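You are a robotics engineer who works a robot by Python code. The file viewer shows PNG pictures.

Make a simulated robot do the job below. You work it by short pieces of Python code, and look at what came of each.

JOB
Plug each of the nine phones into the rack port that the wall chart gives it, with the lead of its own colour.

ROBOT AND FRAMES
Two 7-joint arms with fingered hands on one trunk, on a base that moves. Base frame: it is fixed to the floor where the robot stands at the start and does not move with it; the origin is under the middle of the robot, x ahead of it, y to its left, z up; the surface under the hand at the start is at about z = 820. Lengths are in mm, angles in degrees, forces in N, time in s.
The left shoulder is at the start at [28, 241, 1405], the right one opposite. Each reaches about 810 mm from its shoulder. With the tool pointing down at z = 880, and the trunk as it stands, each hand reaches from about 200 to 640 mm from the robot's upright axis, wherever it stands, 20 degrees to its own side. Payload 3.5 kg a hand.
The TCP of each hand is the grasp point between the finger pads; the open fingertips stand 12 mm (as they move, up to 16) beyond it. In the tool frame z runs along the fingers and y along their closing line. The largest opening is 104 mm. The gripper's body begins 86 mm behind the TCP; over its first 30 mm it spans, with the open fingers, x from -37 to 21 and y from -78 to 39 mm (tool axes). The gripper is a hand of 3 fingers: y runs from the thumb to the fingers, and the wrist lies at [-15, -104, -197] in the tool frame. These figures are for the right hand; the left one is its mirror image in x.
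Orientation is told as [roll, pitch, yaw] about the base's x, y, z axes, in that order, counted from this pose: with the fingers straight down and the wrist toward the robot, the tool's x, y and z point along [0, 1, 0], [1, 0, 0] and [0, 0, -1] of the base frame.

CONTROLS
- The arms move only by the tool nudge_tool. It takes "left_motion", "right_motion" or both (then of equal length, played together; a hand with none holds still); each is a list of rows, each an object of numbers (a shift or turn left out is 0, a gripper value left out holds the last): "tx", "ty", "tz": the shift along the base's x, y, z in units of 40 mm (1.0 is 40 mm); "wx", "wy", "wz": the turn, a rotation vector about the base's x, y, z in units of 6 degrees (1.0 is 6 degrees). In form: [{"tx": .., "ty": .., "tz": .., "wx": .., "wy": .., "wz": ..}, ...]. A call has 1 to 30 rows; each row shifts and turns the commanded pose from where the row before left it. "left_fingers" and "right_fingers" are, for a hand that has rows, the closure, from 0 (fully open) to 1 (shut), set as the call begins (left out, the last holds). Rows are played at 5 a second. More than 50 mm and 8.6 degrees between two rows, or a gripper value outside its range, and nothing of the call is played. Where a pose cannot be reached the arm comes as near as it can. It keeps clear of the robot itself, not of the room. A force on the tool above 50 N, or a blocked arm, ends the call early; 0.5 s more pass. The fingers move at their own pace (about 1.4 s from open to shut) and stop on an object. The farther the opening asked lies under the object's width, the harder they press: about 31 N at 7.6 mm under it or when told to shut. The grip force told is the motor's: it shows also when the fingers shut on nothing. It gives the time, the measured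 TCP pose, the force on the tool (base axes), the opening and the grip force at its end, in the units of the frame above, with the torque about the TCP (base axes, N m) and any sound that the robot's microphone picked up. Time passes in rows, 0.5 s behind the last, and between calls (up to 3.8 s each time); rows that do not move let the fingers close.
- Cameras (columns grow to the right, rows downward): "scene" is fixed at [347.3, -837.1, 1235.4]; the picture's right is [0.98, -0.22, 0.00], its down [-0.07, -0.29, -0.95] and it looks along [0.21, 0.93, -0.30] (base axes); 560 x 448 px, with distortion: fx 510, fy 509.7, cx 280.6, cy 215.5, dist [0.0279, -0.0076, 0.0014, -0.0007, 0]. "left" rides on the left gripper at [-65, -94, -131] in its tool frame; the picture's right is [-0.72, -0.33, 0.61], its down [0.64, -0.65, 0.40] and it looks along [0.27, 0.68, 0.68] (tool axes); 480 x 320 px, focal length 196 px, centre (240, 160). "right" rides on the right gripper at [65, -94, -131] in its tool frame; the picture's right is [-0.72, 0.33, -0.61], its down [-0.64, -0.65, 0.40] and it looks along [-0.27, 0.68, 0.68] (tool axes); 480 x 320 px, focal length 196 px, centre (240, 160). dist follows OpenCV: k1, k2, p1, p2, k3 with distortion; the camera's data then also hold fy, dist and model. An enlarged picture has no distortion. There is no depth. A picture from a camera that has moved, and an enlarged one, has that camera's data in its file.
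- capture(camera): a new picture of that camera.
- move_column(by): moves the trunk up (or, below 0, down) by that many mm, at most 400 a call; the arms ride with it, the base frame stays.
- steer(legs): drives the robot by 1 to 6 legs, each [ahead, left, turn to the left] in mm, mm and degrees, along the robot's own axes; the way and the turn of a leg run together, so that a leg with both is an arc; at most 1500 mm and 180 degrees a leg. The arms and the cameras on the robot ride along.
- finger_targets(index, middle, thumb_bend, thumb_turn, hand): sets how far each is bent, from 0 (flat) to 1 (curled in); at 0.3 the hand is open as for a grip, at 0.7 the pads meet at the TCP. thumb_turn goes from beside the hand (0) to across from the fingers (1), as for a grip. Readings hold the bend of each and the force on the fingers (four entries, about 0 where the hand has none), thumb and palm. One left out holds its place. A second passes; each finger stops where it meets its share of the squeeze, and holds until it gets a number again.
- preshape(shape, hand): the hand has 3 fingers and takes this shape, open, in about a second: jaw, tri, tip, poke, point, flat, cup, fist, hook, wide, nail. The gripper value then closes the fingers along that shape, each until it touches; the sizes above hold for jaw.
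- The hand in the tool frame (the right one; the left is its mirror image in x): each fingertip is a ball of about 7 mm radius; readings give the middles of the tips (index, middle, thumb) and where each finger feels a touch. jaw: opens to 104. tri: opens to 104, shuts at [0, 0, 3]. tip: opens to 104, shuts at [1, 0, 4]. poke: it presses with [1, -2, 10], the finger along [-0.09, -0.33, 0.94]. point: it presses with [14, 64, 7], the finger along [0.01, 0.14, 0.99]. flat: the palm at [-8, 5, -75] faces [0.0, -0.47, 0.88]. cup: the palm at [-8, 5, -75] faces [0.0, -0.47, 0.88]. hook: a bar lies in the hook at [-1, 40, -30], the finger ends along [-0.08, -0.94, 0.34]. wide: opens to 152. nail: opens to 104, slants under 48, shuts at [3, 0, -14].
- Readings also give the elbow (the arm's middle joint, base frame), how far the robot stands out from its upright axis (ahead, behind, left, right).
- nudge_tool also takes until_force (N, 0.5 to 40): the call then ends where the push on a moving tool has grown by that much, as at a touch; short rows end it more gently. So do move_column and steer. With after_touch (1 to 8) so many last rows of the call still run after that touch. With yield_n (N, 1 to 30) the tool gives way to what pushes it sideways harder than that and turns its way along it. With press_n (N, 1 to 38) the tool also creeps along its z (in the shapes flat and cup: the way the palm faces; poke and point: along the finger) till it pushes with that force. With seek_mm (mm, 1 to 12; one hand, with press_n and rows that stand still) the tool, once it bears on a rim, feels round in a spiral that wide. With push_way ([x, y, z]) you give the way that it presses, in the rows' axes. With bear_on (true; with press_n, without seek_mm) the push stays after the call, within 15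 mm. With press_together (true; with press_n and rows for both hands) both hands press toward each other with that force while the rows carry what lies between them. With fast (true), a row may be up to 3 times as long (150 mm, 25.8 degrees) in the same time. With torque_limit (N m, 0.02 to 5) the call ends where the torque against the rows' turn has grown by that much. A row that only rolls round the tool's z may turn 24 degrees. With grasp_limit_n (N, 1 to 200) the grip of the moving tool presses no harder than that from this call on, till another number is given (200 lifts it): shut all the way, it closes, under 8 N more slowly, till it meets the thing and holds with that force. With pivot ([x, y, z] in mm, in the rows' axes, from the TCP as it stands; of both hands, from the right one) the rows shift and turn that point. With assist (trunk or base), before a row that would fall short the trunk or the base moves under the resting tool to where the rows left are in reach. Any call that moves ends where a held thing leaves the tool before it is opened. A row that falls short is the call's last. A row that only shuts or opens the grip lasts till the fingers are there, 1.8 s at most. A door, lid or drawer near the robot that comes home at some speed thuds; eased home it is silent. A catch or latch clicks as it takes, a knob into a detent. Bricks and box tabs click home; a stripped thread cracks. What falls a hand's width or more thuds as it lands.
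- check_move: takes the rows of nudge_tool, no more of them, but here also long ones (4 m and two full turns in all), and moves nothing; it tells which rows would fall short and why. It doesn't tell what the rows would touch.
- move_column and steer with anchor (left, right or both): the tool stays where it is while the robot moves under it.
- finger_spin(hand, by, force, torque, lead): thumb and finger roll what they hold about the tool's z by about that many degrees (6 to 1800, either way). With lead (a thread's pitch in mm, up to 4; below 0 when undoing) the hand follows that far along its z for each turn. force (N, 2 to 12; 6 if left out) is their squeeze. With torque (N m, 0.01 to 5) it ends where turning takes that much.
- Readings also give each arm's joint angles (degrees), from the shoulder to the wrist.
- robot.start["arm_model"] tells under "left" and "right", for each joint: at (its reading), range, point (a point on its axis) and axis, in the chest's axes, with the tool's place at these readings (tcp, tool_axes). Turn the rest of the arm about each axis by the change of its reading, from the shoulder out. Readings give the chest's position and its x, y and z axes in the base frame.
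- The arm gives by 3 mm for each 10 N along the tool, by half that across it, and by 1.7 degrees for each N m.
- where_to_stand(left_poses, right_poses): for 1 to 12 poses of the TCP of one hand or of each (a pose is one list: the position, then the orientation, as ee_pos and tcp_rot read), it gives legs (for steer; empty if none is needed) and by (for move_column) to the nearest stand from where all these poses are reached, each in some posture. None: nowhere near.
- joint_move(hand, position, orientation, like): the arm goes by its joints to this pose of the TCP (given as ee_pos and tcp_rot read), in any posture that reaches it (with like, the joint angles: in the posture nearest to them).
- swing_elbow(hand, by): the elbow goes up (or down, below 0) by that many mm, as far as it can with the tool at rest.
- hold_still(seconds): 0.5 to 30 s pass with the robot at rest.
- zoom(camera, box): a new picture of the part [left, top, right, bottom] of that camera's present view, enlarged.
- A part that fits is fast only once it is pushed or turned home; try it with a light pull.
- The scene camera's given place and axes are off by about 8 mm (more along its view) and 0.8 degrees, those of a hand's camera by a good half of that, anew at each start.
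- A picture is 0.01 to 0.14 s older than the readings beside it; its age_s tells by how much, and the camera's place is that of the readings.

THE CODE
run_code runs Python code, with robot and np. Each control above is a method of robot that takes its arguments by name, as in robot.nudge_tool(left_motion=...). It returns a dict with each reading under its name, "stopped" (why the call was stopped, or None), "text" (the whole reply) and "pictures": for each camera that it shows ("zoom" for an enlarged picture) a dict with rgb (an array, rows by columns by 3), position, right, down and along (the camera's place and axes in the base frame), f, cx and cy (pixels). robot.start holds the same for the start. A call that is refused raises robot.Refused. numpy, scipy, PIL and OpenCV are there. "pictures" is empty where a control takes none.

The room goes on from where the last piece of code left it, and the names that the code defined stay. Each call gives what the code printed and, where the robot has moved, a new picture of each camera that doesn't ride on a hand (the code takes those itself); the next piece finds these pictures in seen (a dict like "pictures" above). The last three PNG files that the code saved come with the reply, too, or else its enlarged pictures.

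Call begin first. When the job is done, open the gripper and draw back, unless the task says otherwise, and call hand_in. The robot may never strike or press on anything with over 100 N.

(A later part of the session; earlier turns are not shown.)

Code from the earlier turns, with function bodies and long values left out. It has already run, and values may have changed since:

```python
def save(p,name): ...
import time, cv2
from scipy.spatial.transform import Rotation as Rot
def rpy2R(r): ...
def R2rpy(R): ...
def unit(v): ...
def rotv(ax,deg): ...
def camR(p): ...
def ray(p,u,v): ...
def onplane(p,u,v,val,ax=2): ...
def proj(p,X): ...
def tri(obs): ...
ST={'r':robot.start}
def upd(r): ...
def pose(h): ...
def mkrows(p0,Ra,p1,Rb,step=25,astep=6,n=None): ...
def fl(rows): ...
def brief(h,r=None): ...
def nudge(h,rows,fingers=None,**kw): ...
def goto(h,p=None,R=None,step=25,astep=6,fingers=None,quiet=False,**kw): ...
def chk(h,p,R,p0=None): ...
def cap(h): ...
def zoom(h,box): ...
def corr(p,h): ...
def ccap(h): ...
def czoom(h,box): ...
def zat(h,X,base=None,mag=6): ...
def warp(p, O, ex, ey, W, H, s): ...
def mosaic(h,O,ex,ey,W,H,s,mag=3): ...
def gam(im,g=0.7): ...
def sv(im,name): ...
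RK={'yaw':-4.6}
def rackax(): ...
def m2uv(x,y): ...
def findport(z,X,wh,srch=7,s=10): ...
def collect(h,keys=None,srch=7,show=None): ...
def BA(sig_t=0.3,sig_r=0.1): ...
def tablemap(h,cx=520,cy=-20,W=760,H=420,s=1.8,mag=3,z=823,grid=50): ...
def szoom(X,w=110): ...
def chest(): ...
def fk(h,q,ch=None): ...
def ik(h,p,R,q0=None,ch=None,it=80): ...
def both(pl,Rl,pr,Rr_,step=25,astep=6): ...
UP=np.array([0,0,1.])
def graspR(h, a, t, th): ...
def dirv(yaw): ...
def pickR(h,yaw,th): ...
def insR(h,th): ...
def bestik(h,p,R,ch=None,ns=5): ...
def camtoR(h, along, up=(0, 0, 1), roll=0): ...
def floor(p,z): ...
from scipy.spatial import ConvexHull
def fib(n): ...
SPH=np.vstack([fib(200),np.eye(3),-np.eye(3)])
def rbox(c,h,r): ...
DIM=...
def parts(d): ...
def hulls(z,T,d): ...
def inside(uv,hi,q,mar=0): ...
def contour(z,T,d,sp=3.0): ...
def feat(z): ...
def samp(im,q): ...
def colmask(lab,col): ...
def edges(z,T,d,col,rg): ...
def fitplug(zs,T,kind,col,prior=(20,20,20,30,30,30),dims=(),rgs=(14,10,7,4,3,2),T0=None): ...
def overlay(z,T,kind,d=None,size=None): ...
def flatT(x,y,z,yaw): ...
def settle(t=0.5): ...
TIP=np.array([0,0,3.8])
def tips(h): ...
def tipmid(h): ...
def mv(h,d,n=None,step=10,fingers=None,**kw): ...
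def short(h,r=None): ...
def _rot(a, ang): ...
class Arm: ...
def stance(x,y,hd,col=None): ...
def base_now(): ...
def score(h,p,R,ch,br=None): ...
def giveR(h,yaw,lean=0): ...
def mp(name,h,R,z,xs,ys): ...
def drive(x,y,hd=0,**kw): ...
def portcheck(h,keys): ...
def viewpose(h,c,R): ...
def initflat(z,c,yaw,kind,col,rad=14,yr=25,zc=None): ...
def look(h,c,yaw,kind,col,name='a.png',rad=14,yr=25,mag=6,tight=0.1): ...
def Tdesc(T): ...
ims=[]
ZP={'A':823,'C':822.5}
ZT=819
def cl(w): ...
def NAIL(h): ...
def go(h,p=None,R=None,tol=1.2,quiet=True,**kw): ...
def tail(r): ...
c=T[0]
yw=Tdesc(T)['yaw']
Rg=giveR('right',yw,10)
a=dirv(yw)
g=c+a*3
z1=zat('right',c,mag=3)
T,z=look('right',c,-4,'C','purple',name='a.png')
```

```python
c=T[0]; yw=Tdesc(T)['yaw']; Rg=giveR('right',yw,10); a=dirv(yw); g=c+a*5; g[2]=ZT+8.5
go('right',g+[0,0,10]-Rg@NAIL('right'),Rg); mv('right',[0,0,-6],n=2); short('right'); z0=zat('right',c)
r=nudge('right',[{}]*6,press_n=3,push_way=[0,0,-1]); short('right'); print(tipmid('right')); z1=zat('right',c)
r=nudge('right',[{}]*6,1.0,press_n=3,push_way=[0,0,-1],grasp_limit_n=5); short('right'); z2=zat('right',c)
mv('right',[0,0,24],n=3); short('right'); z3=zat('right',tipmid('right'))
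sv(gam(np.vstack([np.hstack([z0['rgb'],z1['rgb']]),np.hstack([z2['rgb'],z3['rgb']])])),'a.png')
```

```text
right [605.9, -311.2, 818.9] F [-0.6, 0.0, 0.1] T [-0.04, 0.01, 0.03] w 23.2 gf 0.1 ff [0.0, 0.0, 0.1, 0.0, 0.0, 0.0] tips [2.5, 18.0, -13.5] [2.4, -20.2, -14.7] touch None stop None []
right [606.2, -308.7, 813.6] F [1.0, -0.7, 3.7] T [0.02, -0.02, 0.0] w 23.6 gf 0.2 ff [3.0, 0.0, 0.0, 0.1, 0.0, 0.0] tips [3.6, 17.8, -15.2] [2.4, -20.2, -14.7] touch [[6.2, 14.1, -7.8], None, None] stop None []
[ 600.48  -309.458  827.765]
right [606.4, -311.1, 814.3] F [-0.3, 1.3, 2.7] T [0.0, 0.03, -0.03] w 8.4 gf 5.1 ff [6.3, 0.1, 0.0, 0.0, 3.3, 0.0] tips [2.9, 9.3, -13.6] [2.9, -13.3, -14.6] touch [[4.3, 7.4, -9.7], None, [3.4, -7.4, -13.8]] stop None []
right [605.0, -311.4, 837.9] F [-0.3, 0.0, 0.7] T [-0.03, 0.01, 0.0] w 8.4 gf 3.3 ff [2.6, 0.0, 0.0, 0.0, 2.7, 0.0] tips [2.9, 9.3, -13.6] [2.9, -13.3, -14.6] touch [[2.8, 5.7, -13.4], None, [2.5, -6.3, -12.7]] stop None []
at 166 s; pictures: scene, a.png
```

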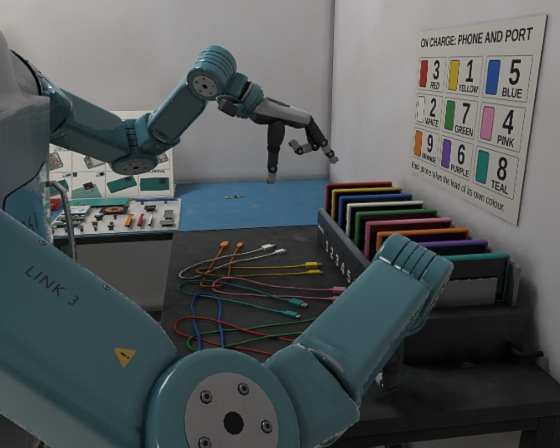

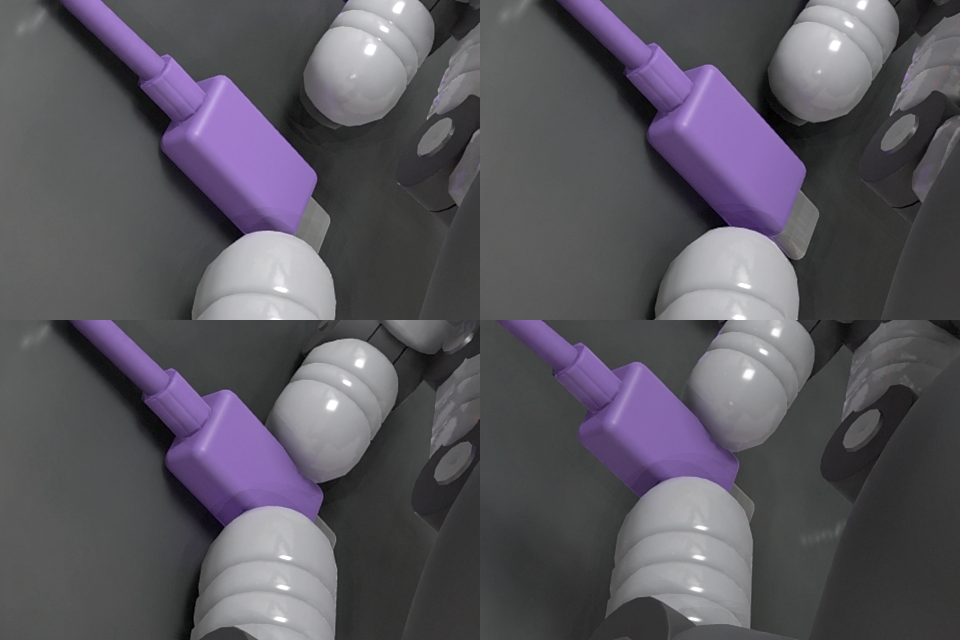

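```python
nudge('right',[{}]*3,1.0,grasp_limit_n=9); short('right')
mv('right',[-10,15,65],step=8); short('right')
z3=zat('right',tipmid('right'))
m=tipmid('right'); print(m)
nudge('left',[{}]*3,cl(32))
TH2=48
Rr_=graspR('left',dirv(yw),dirv(yw+90),TH2)
pre=m-Rr_@np.array([0,0,90])
print(chk('left',pre+[0,30,60],Rr_))
go('left',pre+[0,30,60],Rr_,tol=None); print(chk('left',pre,Rr_)); go('left',pre,Rr_,tol=None); brief('left'); short('right')
print(chk('left',m-dirv(yw)*11-Rr_@TIP,Rr_))
zl=zat('left',m); zr=zat('right',m)
sv(gam(np.vstack([np.hstack([z3['rgb'],zr['rgb']]),np.hstack([cap('left')['rgb'],zl['rgb']])])),'a.png')
```

```text
right [605.0, -311.2, 837.6] F [0.1, -0.5, -0.6] T [0.0, 0.02, 0.01] w 7.6 gf 3.6 ff [3.0, 0.0, 0.0, 0.0, 3.0, 0.0] tips [4.0, 9.8, -14.0] [2.9, -13.3, -14.6] touch [[3.5, 4.9, -12.0], None, [2.6, -7.5, -11.7]] stop None []
right [593.7, -294.4, 901.8] F [0.9, -0.3, -0.5] T [0.01, 0.02, -0.03] w 7.8 gf 4.3 ff [3.1, 0.0, 0.1, 0.1, 2.9, 0.0] tips [4.0, 9.8, -14.0] [2.9, -13.3, -14.6] touch [[2.8, 4.9, -11.1], None, [2.2, -7.0, -12.4]] stop None []
[ 587.642 -295.673  915.259]
every row is in reach
left fingertips at the last pose, as now bent (base frame): [[535.0, -199.0, 952.0], [496.0, -164.0, 979.0], [534.0, -198.0, 999.0]]
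every row is in reach
left fingertips at the last pose, as now bent (base frame): [[537.0, -228.0, 892.0], [499.0, -193.0, 919.0], [537.0, -227.0, 939.0]]
left pos [534.8, -223.4, 915.3] rot [9.8, 89.7, 137.3] F [-0.5, -0.5, 0.5] w 30.3 gf 0.0 J [8.0, 3.8, -17.1, 121.7, 31.4, -75.1, 151.0] stop None
right [593.8, -294.4, 901.7] F [0.0, 0.5, 0.5] T [0.02, -0.02, 0.02] w 7.6 gf 3.7 ff [3.3, 0.1, 0.1, 0.0, 3.0, 0.1] tips [4.0, 9.8, -14.0] [3.4, -13.2, -14.6] touch [[3.5, 5.4, -12.6], None, [4.5, -7.7, -12.4]] stop None []
every row is in reach
left fingertips at the last pose, as now bent (base frame): [[577.0, -296.0, 892.0], [538.0, -261.0, 919.0], [576.0, -295.0, 939.0]]
at 177 s; pictures: scene, a.png
```

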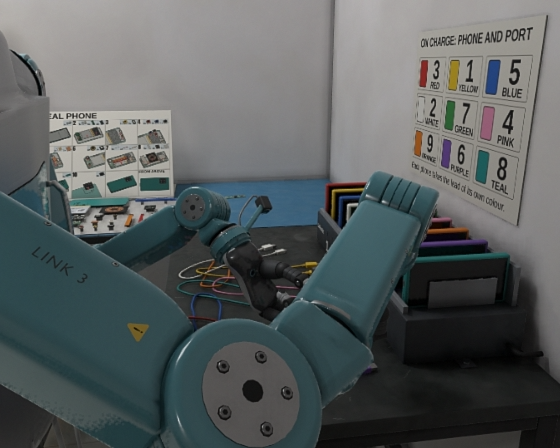

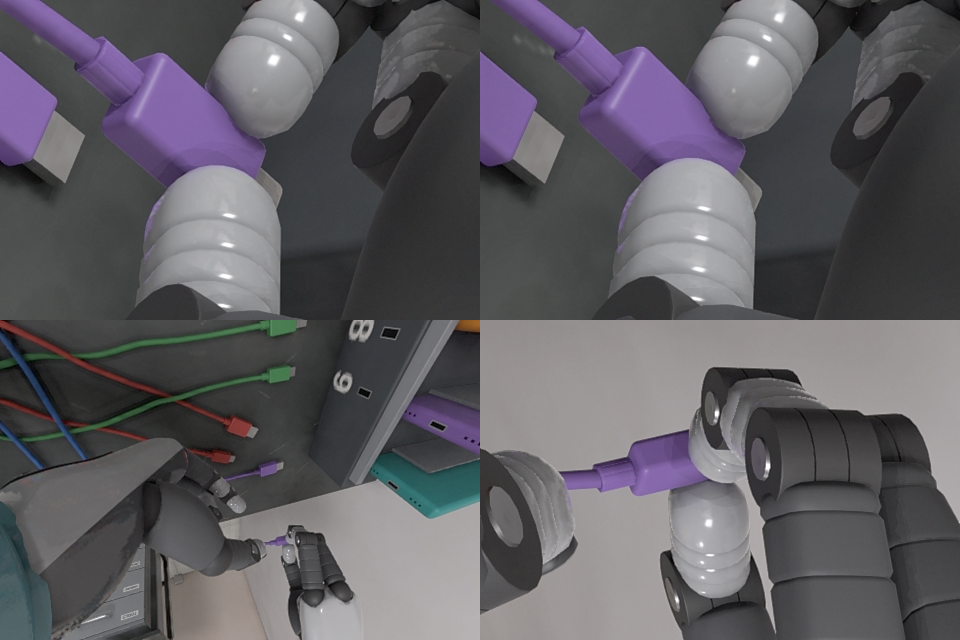

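```python
def capsules():
    out=[]
    for h in('left','right'):
        p,R=pose(h); ti,tt=tips(h); sh=ST['r'][h+'_shape']; s=1 if h=='right' else -1; mid=np.array(ST['r'][h+'_fingertips'][1])
        if sh=='nail': ch=[([tt,tt+[0,-21,-2]],9),([tt+[0,-21,-2],[0,-45,-52]],10.5),([ti,ti+[0,17,-5]],7.5),([ti+[0,17,-5],ti+[3*s,30,-27]],8.5),([ti+[3*s,30,-27],[10*s,35,-78]],9.5)]
        else: ch=[([tt,tt+[0,-8,-18]],8.7),([tt+[0,-8,-18],[0,-39,-49]],10.5),([ti,ti+[0,9,-14]],7.5),([ti+[0,9,-14],[4*s,30,-30]],8.5),([[4*s,30,-30],[10*s,33,-78]],9.5)]
        ch+=[([[0,-39,-55],[0,-35,-87]],17),([mid,[-10*s,4,-28]],7.5),([[-10*s,4,-28],[-12*s,32,-27]],8.5),([[-12*s,32,-27],[-14*s,32,-75]],9.5)]
        for (A,B),r in ch: out.append((p+R@np.array(A,float),p+R@np.array(B,float),r))
    return out
def occmask(z,X,mar=0.7):
    # mask of finger parts lying in front of X
    m=np.zeros(z['rgb'].shape[:2],np.uint8); dX=np.linalg.norm(X-z['position'])
    for A,B,r in capsules():
        for f in np.linspace(0,1,12):
            Pn=A+(B-A)*f; dd=np.linalg.norm(Pn-z['position']); dz=(Pn-z['position'])@z['along']
            if dd<dX+3 and dz>20:
                uv=proj(z,Pn+(r+mar)*SPH[::4])
                if abs(uv).max()<5000: cv2.fillConvexPoly(m,cv2.convexHull(uv.astype(np.int32)),1)
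    z['occ']=m.astype(np.float32); return z
def regscore(z,T,kind,col):
    # agreement of the colour mask with the model outline
    if 'cm' not in z: z['cm']=colmask(feat(z),col)[::2,::2]
    K=np.zeros(z['cm'].shape,np.uint8); Ps=PARTS[kind]
    for pp in (Ps[0],Ps[2]): cv2.fillConvexPoly(K,np.round(cv2.convexHull((proj(z,pp@T[1].T+T[0])/2-0.25).astype(np.float32))*8).astype(np.int32),1,shift=3)
    vis=1-z['occ'][::2,::2] if z.get('occ') is not None else 1
    return float((K*(z['cm']-vis*(1-z['cm']))).sum())
PARTS={k:[p[ConvexHull(p).vertices][::1] for p in parts(DIM[k])] for k in DIM}
PARTS={k:[rbox([0,0,0],[DIM[k]['Lb']/2-0.3,DIM[k]['Wb']/2-0.3,DIM[k]['Tb']/2-0.3],0),v[1],v[2][::3]] for k,v in PARTS.items()}
def search(zs,T,kind,col,sig,n=500,rounds=5,seed=0):
    rg=np.random.default_rng(seed); sig=np.array(sig,float); mu=np.zeros(6); sd=sig.copy()
    mk=lambda x:(T[0]+T[1]@x[:3],T[1]@Rot.from_rotvec(x[3:],degrees=True).as_matrix())
    for r in range(rounds):
        X=mu+rg.normal(size=(n,6))*sd; sc=np.array([sum(regscore(z,mk(x),kind,col) for z in zs)-15*((x/sig)**2).sum() for x in X])
        el=X[np.argsort(-sc)[:n//12]]; mu=el.mean(0); sd=el.std(0)*1.15+0.02*sig
    return mk(mu)
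def overlay(z,T,kind,d=None):
    im=gam(z['rgb']).copy()
    for (i0,i1,f,q,nrm),c in zip(contour(z,T,d or DIM[kind],5),[(0,255,0),(255,0,0),(0,255,255)]):
        for u,v in q: cv2.circle(im,(int((u-0.5)*16),int((v-0.5)*16)),12,c,-1,cv2.LINE_AA,4)
    if z.get('occ') is not None:
        cs,_=cv2.findContours(z['occ'].astype(np.uint8),cv2.RETR_LIST,cv2.CHAIN_APPROX_SIMPLE); cv2.drawContours(im,cs,-1,(90,90,200),1)
    return im
t0=time.time()
G=flatT(*(m-a*5-[0,0,3]),yw); G=(G[0],G[1]@rotv([0,1,0],-15))
zs=[occmask(zr,G[0])]
T1=search(zs,G,'C','purple',(3,1,2,10,15,8)); T,d,i=fitplug(zs,T1,'C','purple',prior=(4,1,3,15,20,10),rgs=(6,4,3,2),T0=G)
print(Tdesc(G),Tdesc(T1),Tdesc(T),i,time.time()-t0)
occmask(zl,G[0])
sv(np.hstack([overlay(zr,T,'C'),overlay(zl,T,'C')]),'a.png')
```

```text
{'c': [582.7, -295.3, 912.3], 'yaw': -4.3, 'pitch_up': 15.0, 'roll': 0.0} {'c': [581.7, -295.2, 910.6], 'yaw': -6.0, 'pitch_up': 4.2, 'roll': -11.3} {'c': [581.8, -294.8, 910.3], 'yaw': -4.3, 'pitch_up': 4.0, 'roll': -4.1} {'n': 135, 'inl': 102, 'med': 0.65, 'sd': array([0.62, 0.88, 1.02, 2.91, 1.18, 1.09])} 1.2998545169830322
at 177 s; pictures: a.png
```

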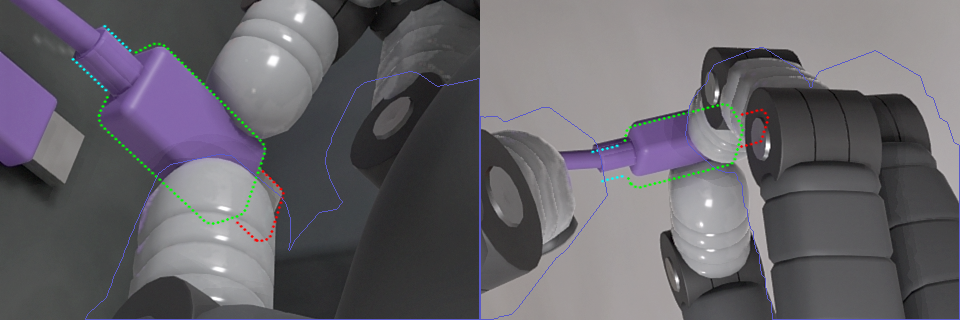

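```python
def recvR(h,T,th):
    a,w,t=T[1].T; return graspR(h,a,w if h=='left' else -w,th)
Rr_=recvR('left',T,TH2); g=T[0]-T[1][:,0]*5.5
nudge('left',[{}]*2,cl(23))
def tipoff(h): a,b=tips(h); return np.array([0,(a[1]+b[1])/2,3.5])
go('left',g-Rr_@(tipoff('left')+[0,0,25]),Rr_)
zr=zat('right',g,mag=4); zl=zat('left',g,mag=4)
r=go('left',g-Rr_@tipoff('left'),Rr_,step=4,until_force=3); short('left'); short('right')
zr2=zat('right',g,mag=4); zl2=zat('left',g,mag=4)
print(T[1].T@(tipmid('left')-T[0]))
sv(gam(np.vstack([np.hstack([zr['rgb'],zl['rgb']]),np.hstack([zr2['rgb'],zl2['rgb']])])),'a.png')
```

```text
left [573.9, -291.8, 909.6] F [0.7, -0.2, 0.2] T [0.0, -0.01, 0.0] w 22.0 gf 0.2 ff [0.1, 0.0, 0.1, 0.0, 0.0, 0.0] tips [0.5, 17.3, 4.1] [0.0, -19.5, 2.3] touch None stop None []
right [593.8, -294.3, 901.7] F [-0.6, -0.2, 0.0] T [-0.01, 0.0, 0.0] w 7.3 gf 3.7 ff [3.1, 0.0, 0.1, 0.0, 2.6, 0.0] tips [4.0, 9.8, -14.0] [2.7, -12.8, -14.8] touch [[2.3, 5.1, -12.3], None, [3.3, -7.5, -11.8]] stop None []
[-6.162 -0.189  1.134]
at 184 s; pictures: scene, a.png
```

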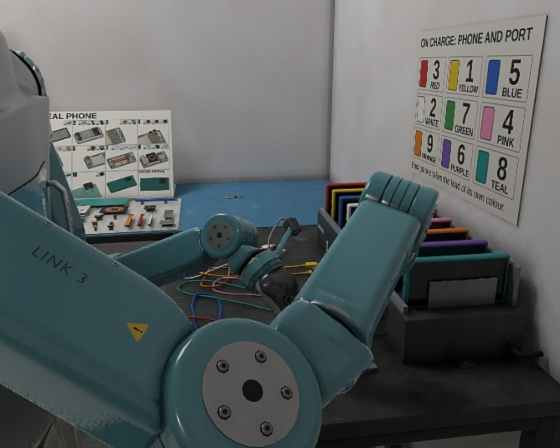

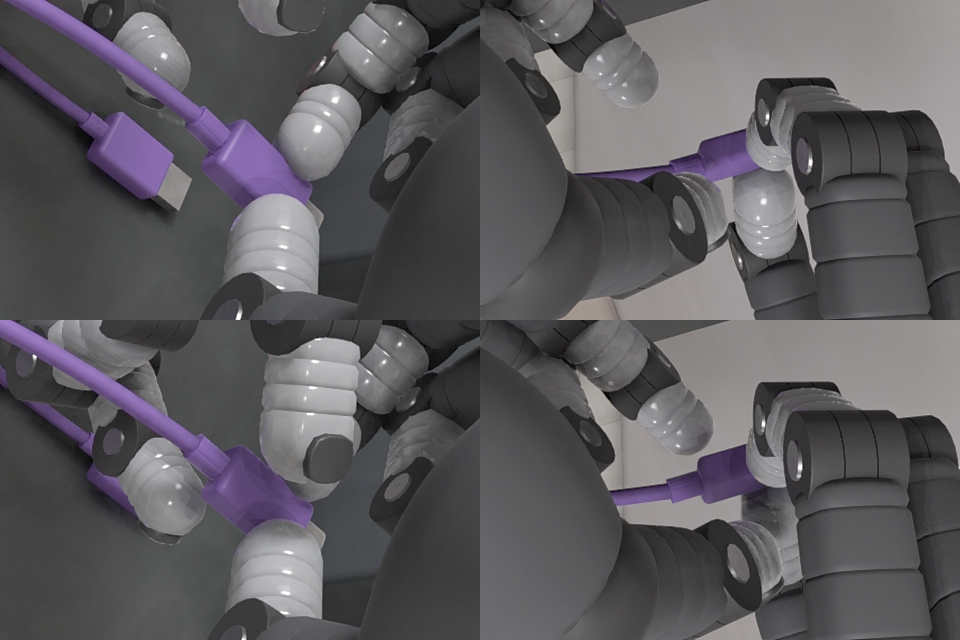

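```python
nudge('left',[{}]*6,1.0,grasp_limit_n=6); short('left'); short('right')
zr=zat('right',g,mag=5); zl=zat('left',g,mag=5)
nudge('right',[{}]*4,cl(26)); short('left'); short('right')
nudge('left',[{}]*5,1.0,grasp_limit_n=20); short('left')
zr2=zat('right',g,mag=5); zl2=zat('left',g,mag=5)
sv(gam(np.vstack([np.hstack([zr['rgb'],zl['rgb']]),np.hstack([zr2['rgb'],zl2['rgb']])])),'a.png')
```

```text
left [573.7, -291.7, 909.4] F [-0.5, 0.1, -1.2] T [0.0, 0.0, 0.02] w 1.0 gf 6.2 ff [6.7, 0.0, 0.1, 0.0, 5.7, 0.0] tips [-1.2, 9.3, 4.9] [-0.1, -9.6, 2.9] touch [[-0.5, 4.8, 5.1], None, [-1.0, -2.7, 3.5]] stop None []
right [593.9, -294.5, 902.0] F [1.5, -0.4, 0.8] T [0.0, 0.02, 0.04] w 7.3 gf 3.9 ff [3.0, 0.1, 0.0, 0.0, 3.6, 0.1] tips [4.0, 9.8, -14.0] [2.7, -13.0, -14.7] touch [[3.8, 5.0, -13.1], None, [4.3, -7.0, -13.4]] stop None []
left [573.9, -291.9, 909.6] F [0.2, -0.6, 0.1] T [0.03, -0.01, -0.02] w 1.0 gf 5.9 ff [6.0, 0.1, 0.0, 0.0, 6.0, 0.0] tips [-1.3, 7.5, 5.0] [-0.1, -9.6, 2.9] touch [[-1.3, 3.4, 4.9], None, [-0.6, -3.4, 3.5]] stop None []
right [593.7, -294.3, 901.7] F [-0.3, 0.5, -0.2] T [-0.02, -0.01, -0.02] w 25.3 gf 0.0 ff [0.0, 0.0, 0.1, 0.0, 0.0, 0.0] tips [1.3, 19.9, -13.7] [2.4, -21.2, -15.1] touch None stop None []
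left [573.9, -291.8, 909.6] F [-0.4, -0.6, -0.3] T [-0.01, 0.02, -0.03] w 0.8 gf 19.9 ff [19.2, 0.0, 0.1, 0.1, 19.1, 0.0] tips [-2.2, 6.9, 4.2] [-0.5, -7.6, 2.9] touch [[-0.8, 4.4, 4.2], None, [-0.9, -2.7, 3.4]] stop None []
at 189 s; pictures: scene, a.png
```

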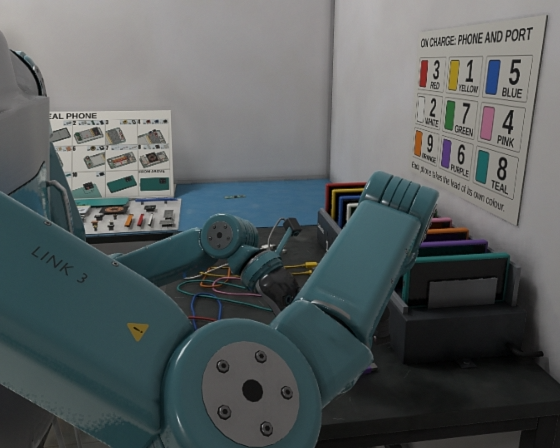

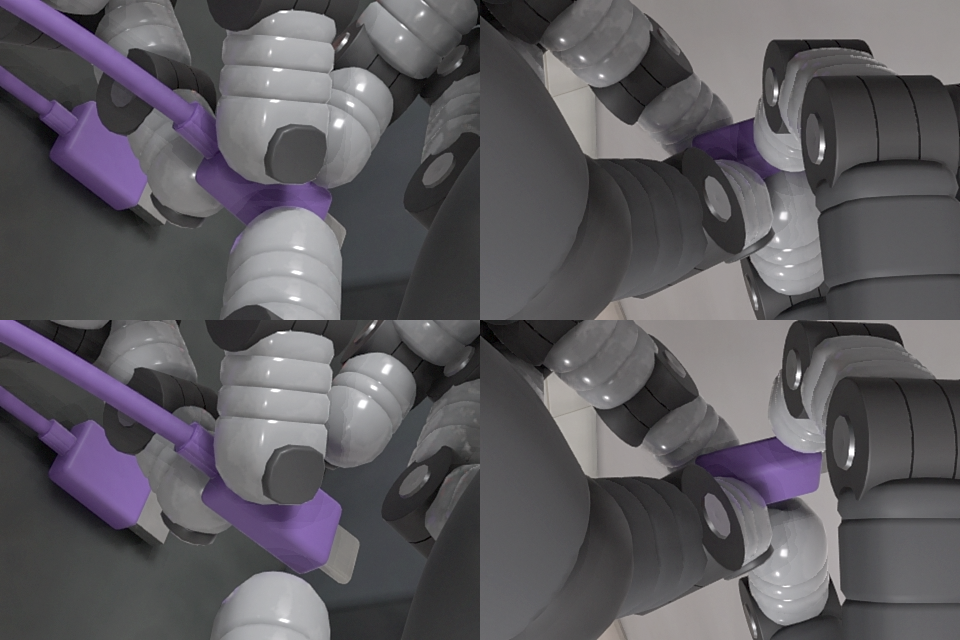

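```python
mv('right',T[1][:,0]*15+[0,0,5],step=8); mv('right',[0,-10,60],step=15)
go('right',[600,-420,1020],rpy2R([0,-10,60]),tol=None)
def inhand(h,kind,col,G,cams=None,sig=(3,2,0.7,5,5,15),name='a.png',prior=(4,3,1,8,8,25)):
    zs=[occmask(zat(k,G[0]+G[1][:,0]*4),G[0]) for k in (cams or [h])]
    T1=search(zs,G,kind,col,sig); T,d,i=fitplug(zs,T1,kind,col,prior=prior,rgs=(6,4,3,2),T0=G)
    if name: sv(np.hstack([overlay(z,T,kind) for z in zs]),name)
    return T,i,zs
def toTool(h,T): p,R=pose(h); return R.T@(T[0]-p),R.T@T[1]
def fromTool(h,Tt): p,R=pose(h); return p+R@Tt[0],R@Tt[1]
T2,i,zs=inhand('left','C','purple',T); print(Tdesc(T),Tdesc(T2),i); Tt=toTool('left',T2); print(Tt)
Ri=pickR('left',RK['yaw'],TH2)
print(chk('left',pose('left')[0]+[0,0,15],Ri))
```

```text
{'c': [581.8, -294.8, 910.3], 'yaw': -4.3, 'pitch_up': 4.0, 'roll': -4.1} {'c': [583.5, -295.3, 910.5], 'yaw': 0.3, 'pitch_up': 7.3, 'roll': -1.8} {'n': 86, 'inl': 85, 'med': 0.26, 'sd': array([0.43, 1.4 , 0.81, 1.66, 1.32, 1.78])}
(array([-5.169, -0.122,  8.744]), array([[-0.791, -0.607,  0.077],
       [-0.06 , -0.048, -0.997],
       [ 0.609, -0.793,  0.002]]))
left hand would fall short: row 9, 10 (row 9: the arm would meet the robot's body; short by 1.0 mm and 5.0 degrees; the last pose is in reach with the trunk moved by -50.0 mm; with assist the robot looks for a place from which the rows are in reach)
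left fingertips at the last pose, as now bent (base frame): [[579.0, -286.0, 923.0], [528.0, -291.0, 962.0], [576.0, -301.0, 923.0]]
at 193 s; pictures: scene, a.png
```

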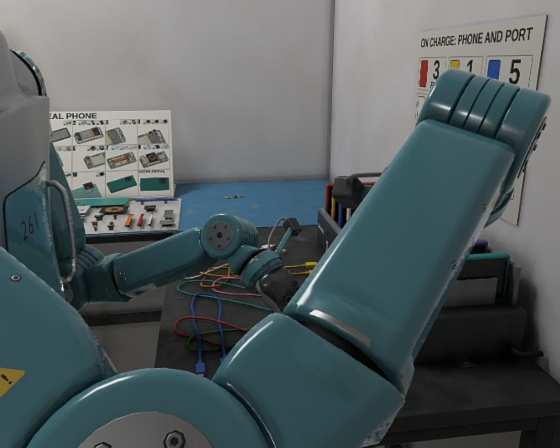

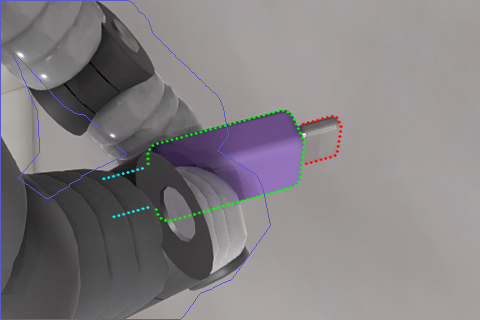

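```python
p0,R0l=pose('left')
drive(30,-300,anchor='left'); drive(10,-440,anchor='left'); short('left'); print(pose('left')[0]-p0)
t=chk('left',pose('left')[0]+[0,0,15],Ri); print(t)
if t.startswith('every'):
    go('left',pose('left')[0]+[0,0,15],Ri,astep=5); brief('left'); short('left')
    T3,i,zs=inhand('left','C','purple',fromTool('left',Tt)); print(Tdesc(T3),i); print(toTool('left',T3))
    go('right',[560,-480,980],rpy2R([0,-5,70]),tol=None)
    sv(gam(cv2.resize(np.hstack([cap('left')['rgb'],cap('right')['rgb']]),None,fx=1.5,fy=1.5)),'b.png')
```

```text
base [  28.8   -299.796    0.264] [26.4, -301.4, 0.3] [571.0, 240.0, 310.0, 505.0]
base [  10.1   -441.295    0.263] [9.6, -441.6, 0.4] [582.0, 240.0, 393.0, 505.0]
left [573.6, -291.5, 909.4] F [0.2, 0.8, -0.3] T [0.01, -0.01, -0.01] w 0.8 gf 20.0 ff [19.3, 0.0, 0.0, 0.0, 19.2, 0.0] tips [-1.3, 7.1, 4.0] [-1.3, -7.9, 3.0] touch [[-0.3, 4.1, 4.0], None, [-1.2, -3.5, 3.0]] stop None []
[-0.5  0.1  0. ]
every row is in reach
left fingertips at the last pose, as now bent (base frame): [[577.0, -286.0, 922.0], [527.0, -291.0, 962.0], [575.0, -301.0, 923.0]]
left pos [574.6, -291.7, 924.6] rot [-41.9, -0.1, 85.3] F [-0.4, 0.7, -0.2] w 0.8 gf 19.9 J [50.0, 13.9, -58.1, 99.1, -12.9, -114.6, 140.6] stop None
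left [574.6, -291.7, 924.6] F [-0.4, 0.7, -0.2] T [0.02, -0.01, 0.01] w 0.8 gf 19.9 ff [19.1, 0.0, 0.0, 0.1, 19.2, 0.0] tips [-1.3, 7.1, 4.0] [-1.3, -7.9, 3.0] touch [[-1.1, 3.6, 3.8], None, [-0.6, -3.7, 2.9]] stop None []
{'c': [584.0, -292.6, 921.8], 'yaw': -7.8, 'pitch_up': 4.2, 'roll': 88.2} {'n': 97, 'inl': 96, 'med': 0.22, 'sd': array([0.44, 1.31, 0.91, 1.68, 1.25, 1.51])}
(array([-5.184, -0.096,  8.384]), array([[-0.791, -0.612,  0.02 ],
       [-0.055,  0.038, -0.998],
       [ 0.61 , -0.79 , -0.063]]))
at 206 s; pictures: scene, a.png, b.png
```

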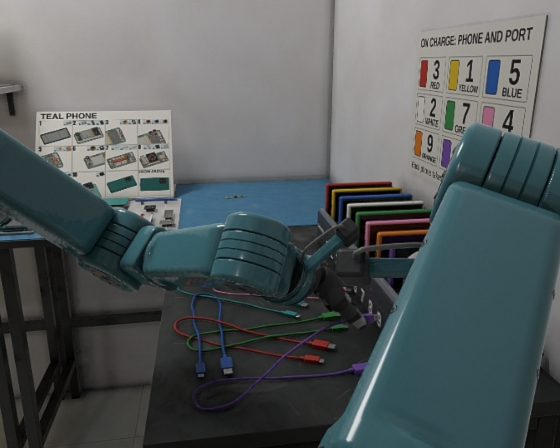

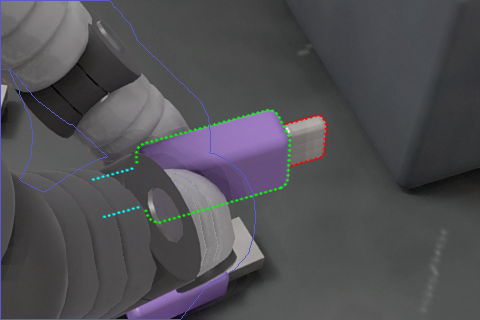

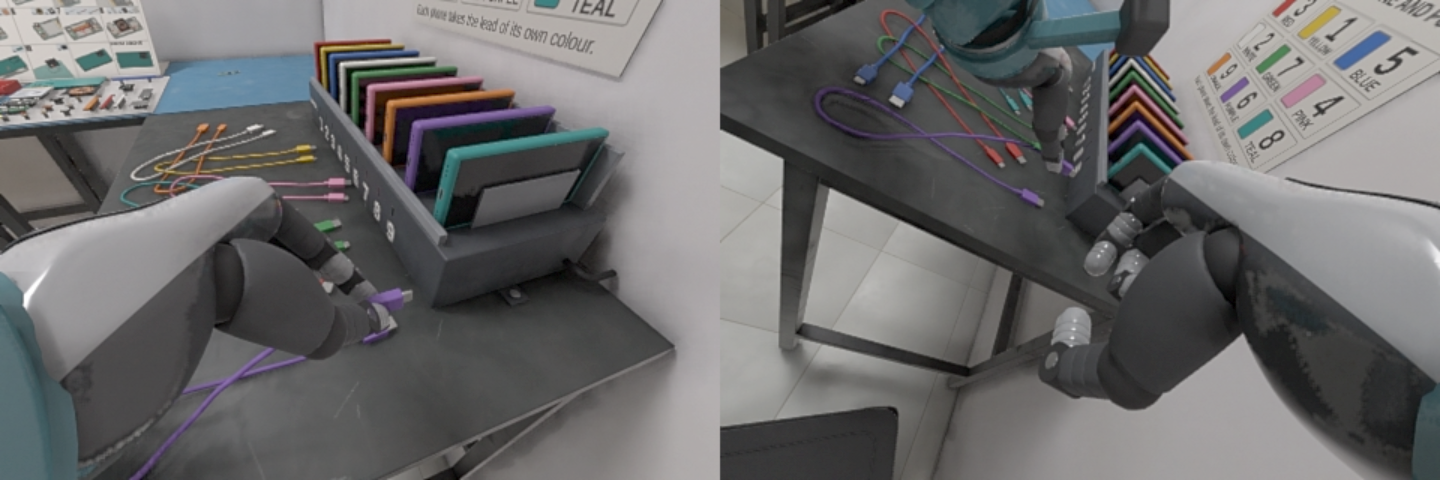

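```python
go('right',[560,-600,1030],rpy2R([0,-10,30]),tol=None)
tgt=np.array([575,-328,0])
p,R=pose('left'); m=tipmid('left'); d=np.array([tgt[0]-m[0],tgt[1]-m[1],845-m[2]]); print(chk('left',p+d,R))
go('left',p+d,R,step=12,tol=None); brief('left'); print(ST['r']['left_elbow'])
r=mv('left',[0,0,-18],n=9,until_force=2.5); short('left')
z0=zat('left',tipmid('left'),mag=3)
nudge('left',[{}]*4,cl(24)); z1=zat('left',tipmid('left'),mag=3)
mv('left',[-10,0,30],step=10); mv('left',[0,40,80],step=20); short('left')
sv(gam(np.hstack([z0['rgb'],z1['rgb'],cap('left')['rgb']])),'a.png')
```

```text
every row is in reach
left fingertips at the last pose, as now bent (base frame): [[575.0, -320.0, 845.0], [524.0, -325.0, 885.0], [573.0, -335.0, 845.0]]
left pos [570.5, -327.2, 847.2] rot [-42.1, -0.4, 85.4] F [0.2, 0.0, -0.2] w 0.8 gf 20.7 J [45.4, 7.5, -63.0, 85.2, -17.6, -106.1, 149.0] stop None
[267.4, -185.3, 972.7]
left [570.9, -326.8, 831.8] F [0.0, 0.0, 1.2] T [0.02, 0.01, -0.01] w 0.2 gf 20.2 ff [19.2, 0.0, 0.0, 0.0, 20.5, 0.0] tips [-1.8, 7.7, 4.2] [-0.8, -9.2, 3.4] touch [[-2.7, 2.9, 4.0], None, [-0.9, -4.1, 4.4]] stop stopped in row 9 (left hand): the force on the tool changed by as much as was asked; the commanded pose now lies on the row's line, as far along as the tool got []
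left [560.3, -287.1, 942.8] F [0.0, 0.5, 0.2] T [0.0, 0.05, 0.01] w 23.3 gf 0.1 ff [0.0, 0.0, 0.0, 0.0, 0.0, 0.0] tips [0.3, 19.2, 4.1] [-0.5, -18.3, 3.3] touch None stop None []
at 217 s; pictures: scene, a.png
```

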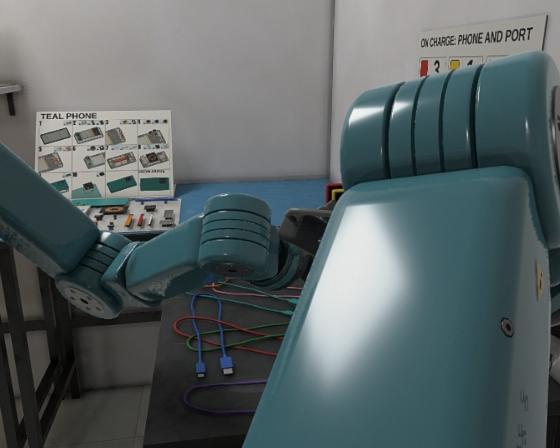

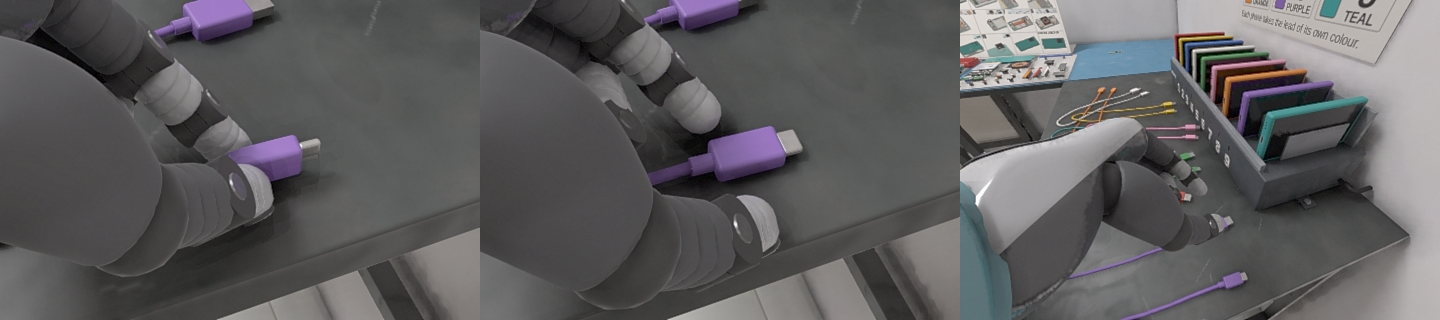

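```python
def rel(x,y,z):
    b=base_now(); return np.array([b[0],b[1],0])+rotv(UP,b[2])@np.array([x,y,z],float)
def homeR(h): return rpy2R([0,-10,base_now()[2]+(-15 if h=='left' else 15)])
def home(hs=('left','right'),x=470,y=230,z=1070):
    for h in hs:
        p,R=pose(h)
        if p[2]<1000: go(h,[p[0]-(20 if p[0]>620 else 0),p[1],1010],R,tol=None,step=30)
    if len(hs)==2:
        a,Ra=pose('left'); b,Rb=pose('right'); pl,pr=rel(x,y,z),rel(x,-y,z); Rl,Rr2=homeR('left'),homeR('right')
        n=max(len(mkrows(a,Ra,pl,Rl,35,7.5)),len(mkrows(b,Rb,pr,Rr2,35,7.5)))
        r=upd(robot.nudge_tool(left_motion=fl(mkrows(a,Ra,pl,Rl,n=n)),right_motion=fl(mkrows(b,Rb,pr,Rr2,n=n))))
        if r['stopped'] or np.linalg.norm(pose('left')[0]-pl)>10 or np.linalg.norm(pose('right')[0]-pr)>10: print('home short',tail(r))
    else:
        h=hs[0]; r=goto(h,rel(x,y if h=='left' else -y,z),homeR(h),35,7.5,quiet=True)
HM=np.array([(480,130),(310,100),(290,118),(232,150),(225,190),(200,220),(180,298),(215,305),(340,232),(425,320),(480,320)],float)
def survey(cx=520,cy=20,W=780,H=420,s=1.7,mag=3,hs=('left','right'),name='m.png'):
    O=np.array([cx,cy,822.]); ex,ey=np.array([0,-1.,0]),np.array([-1.,0,0]); out=None
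    a=(np.arange(int(W*s))-int(W*s)/2+0.5)/s; b=(np.arange(int(H*s))-int(H*s)/2+0.5)/s; A,B=np.meshgrid(a,b); X=O+A[...,None]*ex+B[...,None]*ey
    for h in hs:
        base=ccap(h); im=mosaic(h,O,ex,ey,W,H,s,mag); M=np.ones((320,480),np.uint8); P=HM.copy()
        if h=='left': P[:,0]=480-P[:,0]
        cv2.fillPoly(M,[P.astype(np.int32)],0); _,m=warp(base,O,ex,ey,W,H,s); mm,_=warp(dict(base,rgb=M),O,ex,ey,W,H,s)
        d=X-base['position']; q=(-d[...,2]/np.linalg.norm(d,axis=2)+2*(mm>0))*m*((d@base['along'])>0)
        if out is None: out,Q=im,q
        else: out[q>Q]=im[q>Q]; Q=np.maximum(Q,q)
    im=gam(out)
    for y in range(int(np.ceil((cy-W/2)/50))*50,int(cy+W/2),50):
        u=int((cy+W/2-y)*s); cv2.line(im,(u,0),(u,8),(255,255,0),1); cv2.putText(im,str(y),(u-12,20),0,0.4,(255,255,0))
        for x in range(int(np.ceil((cx-H/2)/50))*50,int(cx+H/2),50): cv2.circle(im,(u,int((cx+H/2-x)*s)),1,(255,255,0),-1)
    for x in range(int(np.ceil((cx-H/2)/50))*50,int(cx+H/2),50):
        v=int((cx+H/2-x)*s); cv2.line(im,(0,v),(8,v),(255,255,0),1); cv2.putText(im,str(x),(10,v+4),0,0.4,(255,255,0))
    sv(im,name)
home(); drive(10,-200); drive(30,60)
upd(robot.preshape(shape='nail',hand='left')); nudge('left',[{}]*4,cl(27))
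for h,p,r_ in(('left',[450,380,1080],[0,12,-10]),('right',[450,-60,1080],[0,12,10])):
    t=chk(h,p,rpy2R(r_)); print(t[:200])
    if t.startswith('every'): go(h,p,rpy2R(r_),tol=None)
survey(cy=130,W=780)
```

```text
base [  10.6   -199.984    0.113] [4.1, -197.1, 0.2] [526.0, 240.0, 512.0, 547.0]
base [30.6   56.161 -0.082] [26.3, 54.2, -0.2] [526.0, 240.0, 512.0, 547.0]
every row is in reach
left fingertips at the last pose, as now bent (base frame): [[472.0, 372.0, 1090.0], [458.0, 386.0, 1127.0], [433.0, 379.0, 1100.0]]
every row is in reach
right fingertips at the last pose, as now bent (base frame): [[471.0, -54.0, 1091.0], [458.0, -67.0, 1128.0], [432.0, -61.0, 1101.0]]
at 232 s; pictures: scene, m.png
```

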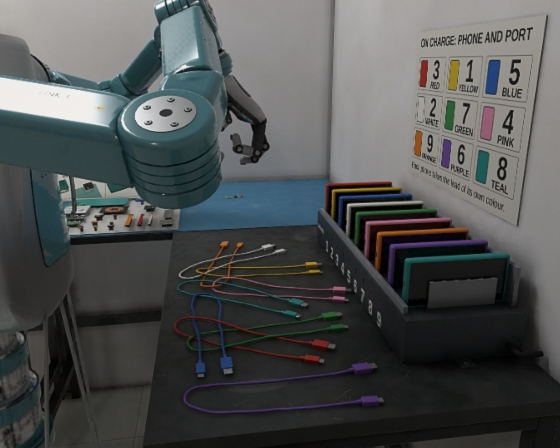

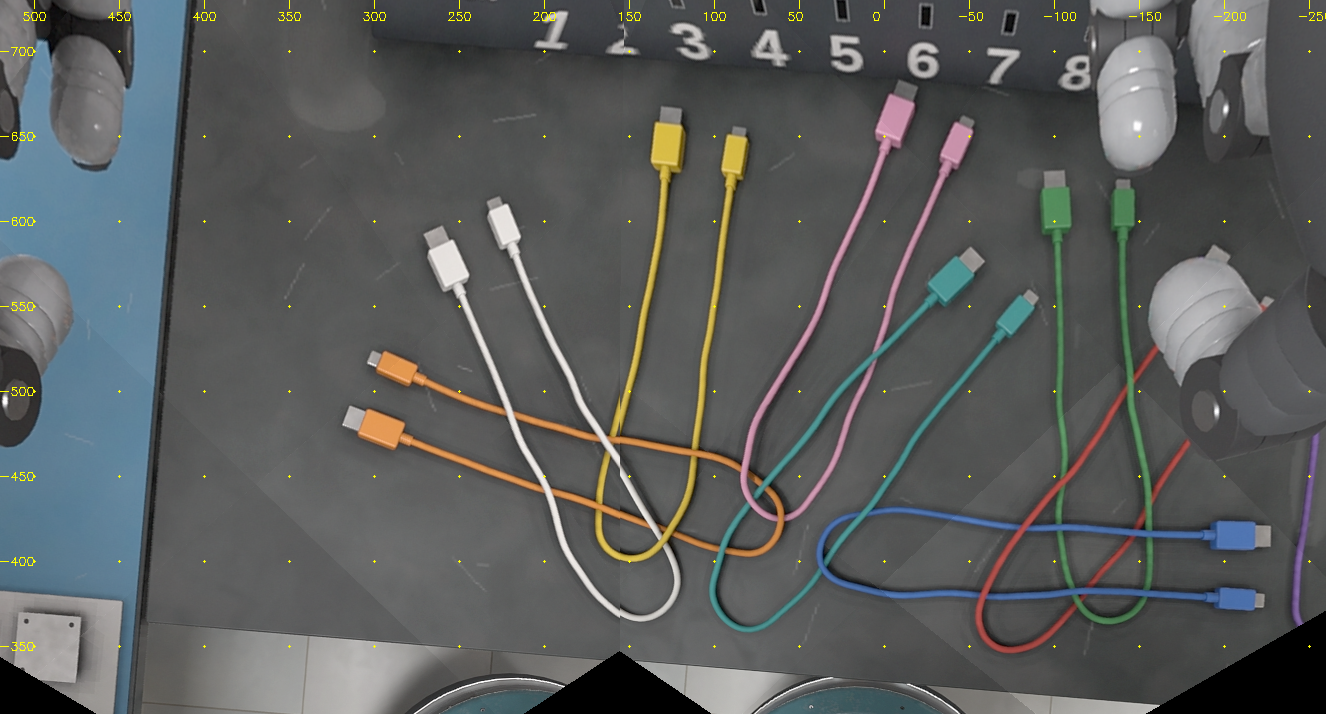

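```python
WID={'A':16,'C':12}; HELD={}
def shape(h,sh,w):
    if ST['r'][h+'_shape']!=sh: upd(robot.preshape(shape=sh,hand=h)); nudge(h,[{}]*6,cl(w))
    else: nudge(h,[{}]*3,cl(w))
def safe(h,p,R,**kw):
    t=chk(h,p,R)
    if not t.startswith('every'): print(t); raise RuntimeError('reach')
    return go(h,p,R,**kw)
def above(h,xy,R,z=940):
    p,_=pose(h); q=np.array([xy[0],xy[1],z],float)
    if p[2]<z-30 and np.linalg.norm(p[:2]-q[:2])>40: go(h,[p[0],p[1],z],None,tol=None)
    safe(h,q,R,tol=None,step=30,astep=7)
def sight(h,col,kind,xy,yaw,lean=10,rad=14,yr=25,name='a.png',back=0,z=940):
    R=giveR(h,yaw,lean); c=np.array([xy[0],xy[1],ZP[kind]]); vp=viewpose(h,c,R)-dirv(yaw)*back
    if np.linalg.norm(pose(h)[0]-vp)>90: above(h,c[:2]-dirv(yaw)*back,R,z)
    safe(h,vp,R,tol=None)
    T,z_=look(h,c,yaw,kind,col,name=None,rad=rad,yr=yr,tight=2); i=z_['info']; print(col,kind,Tdesc(T),i['n'],i['inl'],i['med'])
    wide=zat(h,T[0],mag=2)
    sv(np.hstack([overlay(z_,T,kind),gam(wide['rgb'])]),name)
    return T,i['inl']>90 and i['inl']>0.7*i['n']
def yawof(T): return float(np.degrees(np.arctan2(T[1][1,0],T[1][0,0])))
def spread(h,T,kind,w=62,lean=10,off=2,shift=0):
    R=giveR(h,yawof(T),lean); g=T[0]+T[1][:,0]*off
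    p=pose(h)[0]
    if p[2]<865: mv(h,[0,0,865-p[2]])
    shape(h,'tip',WID[kind]+9)
    go(h,np.array([g[0],g[1],845])-R@TIP,R); mv(h,[0,0,-9],n=2); r=mv(h,[0,0,-8],n=6,until_force=2); zt=tipmid(h)[2]; mv(h,[0,0,0.5],n=1)
    nudge(h,[{}]*3,cl((w+WID[kind]+9)/2)); nudge(h,[{}]*3,cl(w))
    if shift: mv(h,R[:,1]*shift,step=3); mv(h,-R[:,1]*shift,step=5)
    mv(h,[0,0,25],fingers=cl(w-8)); print('spread at z',round(zt,1))
def held(h):
    f=ST['r'][h+'_finger forces']; return f[0]>1.0 and f[4]>1.0
def grab(h,T,kind,col,lean=10,off=5,lift=24,name='b.png',side=0,extra=11):
    R=giveR(h,yawof(T),lean); g=T[0]+T[1][:,0]*off+R[:,1]*side; g[2]=ZT+8.5
    shape(h,'nail',WID[kind]+extra); a,b=tips(h); N=NAIL(h)+[0,(a[1]+b[1])/2+0.7,0]
    go(h,g+[0,0,13]-R@N,R); mv(h,[0,0,-8],n=2)
    nudge(h,[{}]*6,press_n=3,push_way=[0,0,-1]); zt=tipmid(h)[2]; tch=ST['r'].get(h+'_touch'); z1=zat(h,T[0],mag=4)
    nudge(h,[{}]*6,1.0,press_n=3,push_way=[0,0,-1],grasp_limit_n=5); w0=ST['r'][h+'_grip_width']
    r=mv(h,[0,0,lift],step=8); z2=zat(h,tipmid(h),mag=4)
    print('tips at z',round(zt,1),tch,'w',w0); short(h); sv(gam(np.hstack([z1['rgb'],z2['rgb']])),name)
    if held(h):
        G=flatT(*(tipmid(h)-dirv(yawof(T))*off-[0,0,4]),yawof(T)); HELD[h]=dict(kind=kind,col=col,Tt=toTool(h,G),lean=lean)
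    return held(h)
home(('right',),x=480,y=250)
T,ok=sight('left','white','A',(575,257),22)
if ok:
    spread('left',T,'A'); T,ok=sight('left','white','A',T[0],yawof(T))
```

```text
Traceback (most recent call last):
  File "code43", line 46, in <module>
    T,ok=sight('left','white','A',(575,257),22)
         ~~~~~^^^^^^^^^^^^^^^^^^^^^^^^^^^^^^^^^
  File "code43", line 16, in sight
    if np.linalg.norm(pose(h)[0]-vp)>90: above(h,c[:2]-dirv(yaw)*back,R,z)
                                                 ~~~~~^~~~~~~~~~~~~~~
ValueError: operands could not be broadcast together with shapes (2,) (3,)
at 234 s; pictures: scene
```

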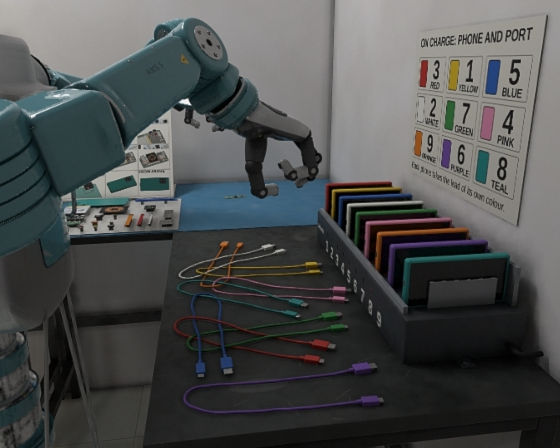

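```python
def sight(h,col,kind,xy,yaw,lean=10,rad=14,yr=25,name='a.png',back=0,z=940):
    R=giveR(h,yaw,lean); c=np.array([xy[0],xy[1],ZP[kind]]); vp=viewpose(h,c,R)-dirv(yaw)*back
    if np.linalg.norm(pose(h)[0]-vp)>90: above(h,c-dirv(yaw)*back,R,z)
    safe(h,vp,R,tol=None)
    T,z_=look(h,c,yaw,kind,col,name=None,rad=rad,yr=yr,tight=2); i=z_['info']; print(col,kind,Tdesc(T),i['n'],i['inl'],i['med'])
    wide=zat(h,T[0],mag=2)
    sv(np.hstack([overlay(z_,T,kind),gam(wide['rgb'])]),name)
    return T,i['inl']>90 and i['inl']>0.7*i['n']
T,ok=sight('left','white','A',(575,257),22)
if ok:
    spread('left',T,'A'); T,ok=sight('left','white','A',T[0],yawof(T))
```

```text
white A {'c': [574.1, 255.3, 823.0], 'yaw': 24.1, 'pitch_up': -0.5, 'roll': 1.1} 231 223 0.31
spread at z 828.7
white A {'c': [577.0, 256.4, 823.0], 'yaw': 24.5, 'pitch_up': 0.1, 'roll': 0.3} 227 227 0.13
at 251 s; pictures: scene, a.png
```

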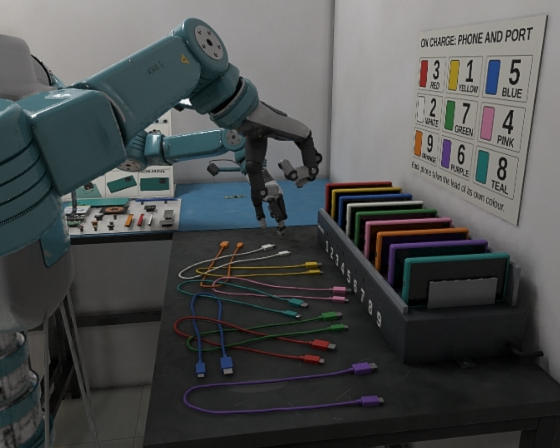

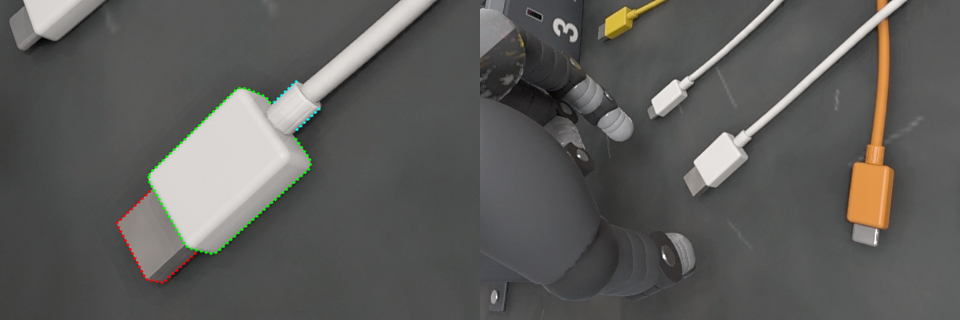

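```python
def carry(h,wps,step=10,astep=4,**kw):
    H=HELD[h]; p,R=pose(h); rows=[]
    for x,y,z,yaw in wps:
        R1=giveR(h,yaw,H['lean']); p1=np.array([x,y,z],float)-R1@H['Tt'][0]; rows+=mkrows(p,R,p1,R1,step,astep); p,R=p1,R1
    t=robot.check_move(**{h+'_motion':fl(rows[:30])})['text'] if len(rows)<=30 else chk(h,p,R)
    if not t.startswith('every'): print(t); raise RuntimeError('reach')
    for i in range(0,len(rows),30):
        r=nudge(h,rows[i:i+30],**kw)
        if r['stopped']: print(r['stopped']); break
    short(h); return held(h) and not r['stopped']
def arc(piv,r0,r1,a0,a1,z,y0,y1,n=4):
    return [(piv[0]+r*np.cos(np.radians(a)),piv[1]+r*np.sin(np.radians(a)),z,y) for r,a,y in zip(np.linspace(r0,r1,n+1)[1:],np.linspace(a0,a1,n+1)[1:],np.linspace(y0,y1,n+1)[1:])]
def put(h,up=70,name='c.png'):
    m=tipmid(h)
    if m[2]>838: mv(h,[0,0,838-m[2]],step=8)
    r=mv(h,[0,0,-11],n=8,until_force=2); zt=tipmid(h)[2]; c=tipmid(h)
    nudge(h,[{}]*4,cl(WID[HELD[h]['kind']]+13)); z1=zat(h,c,mag=3)
    mv(h,[0,0,20],step=10); mv(h,[0,0,up-20],step=25); print('put at',np.round(c,1)); sv(gam(np.hstack([z1['rgb'],cap(h)['rgb']])),name); HELD.pop(h)
if grab('left',T,'A','white'):
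    ok=carry('left',arc((365,150),232,222,26,84,870,24,88))
    save(cap('left'),'c.png')
```

```text
tips at z 827.2 [[-6.4, 16.0, -6.7], None, None] w 11.7
left [583.3, 259.6, 837.3] F [1.0, -1.0, -0.5] T [0.0, -0.02, 0.0] w 11.6 gf 2.5 ff [3.2, 0.0, 0.0, 0.0, 3.3, 0.1] tips [-3.0, 12.1, -12.5] [-3.8, -15.0, -15.2] touch [[-3.2, 6.5, -14.2], None, [-3.7, -9.2, -14.9]] stop None []
left [391.5, 383.5, 861.3] F [-0.1, 0.0, -0.7] T [-0.02, 0.0, 0.0] w 11.6 gf 2.2 ff [3.2, 0.1, 0.0, 0.1, 3.2, 0.0] tips [-3.0, 12.1, -12.5] [-3.8, -15.0, -15.2] touch [[-3.0, 7.4, -13.9], None, [-3.2, -8.4, -15.3]] stop None []
at 268 s; pictures: scene, b.png, c.png
```

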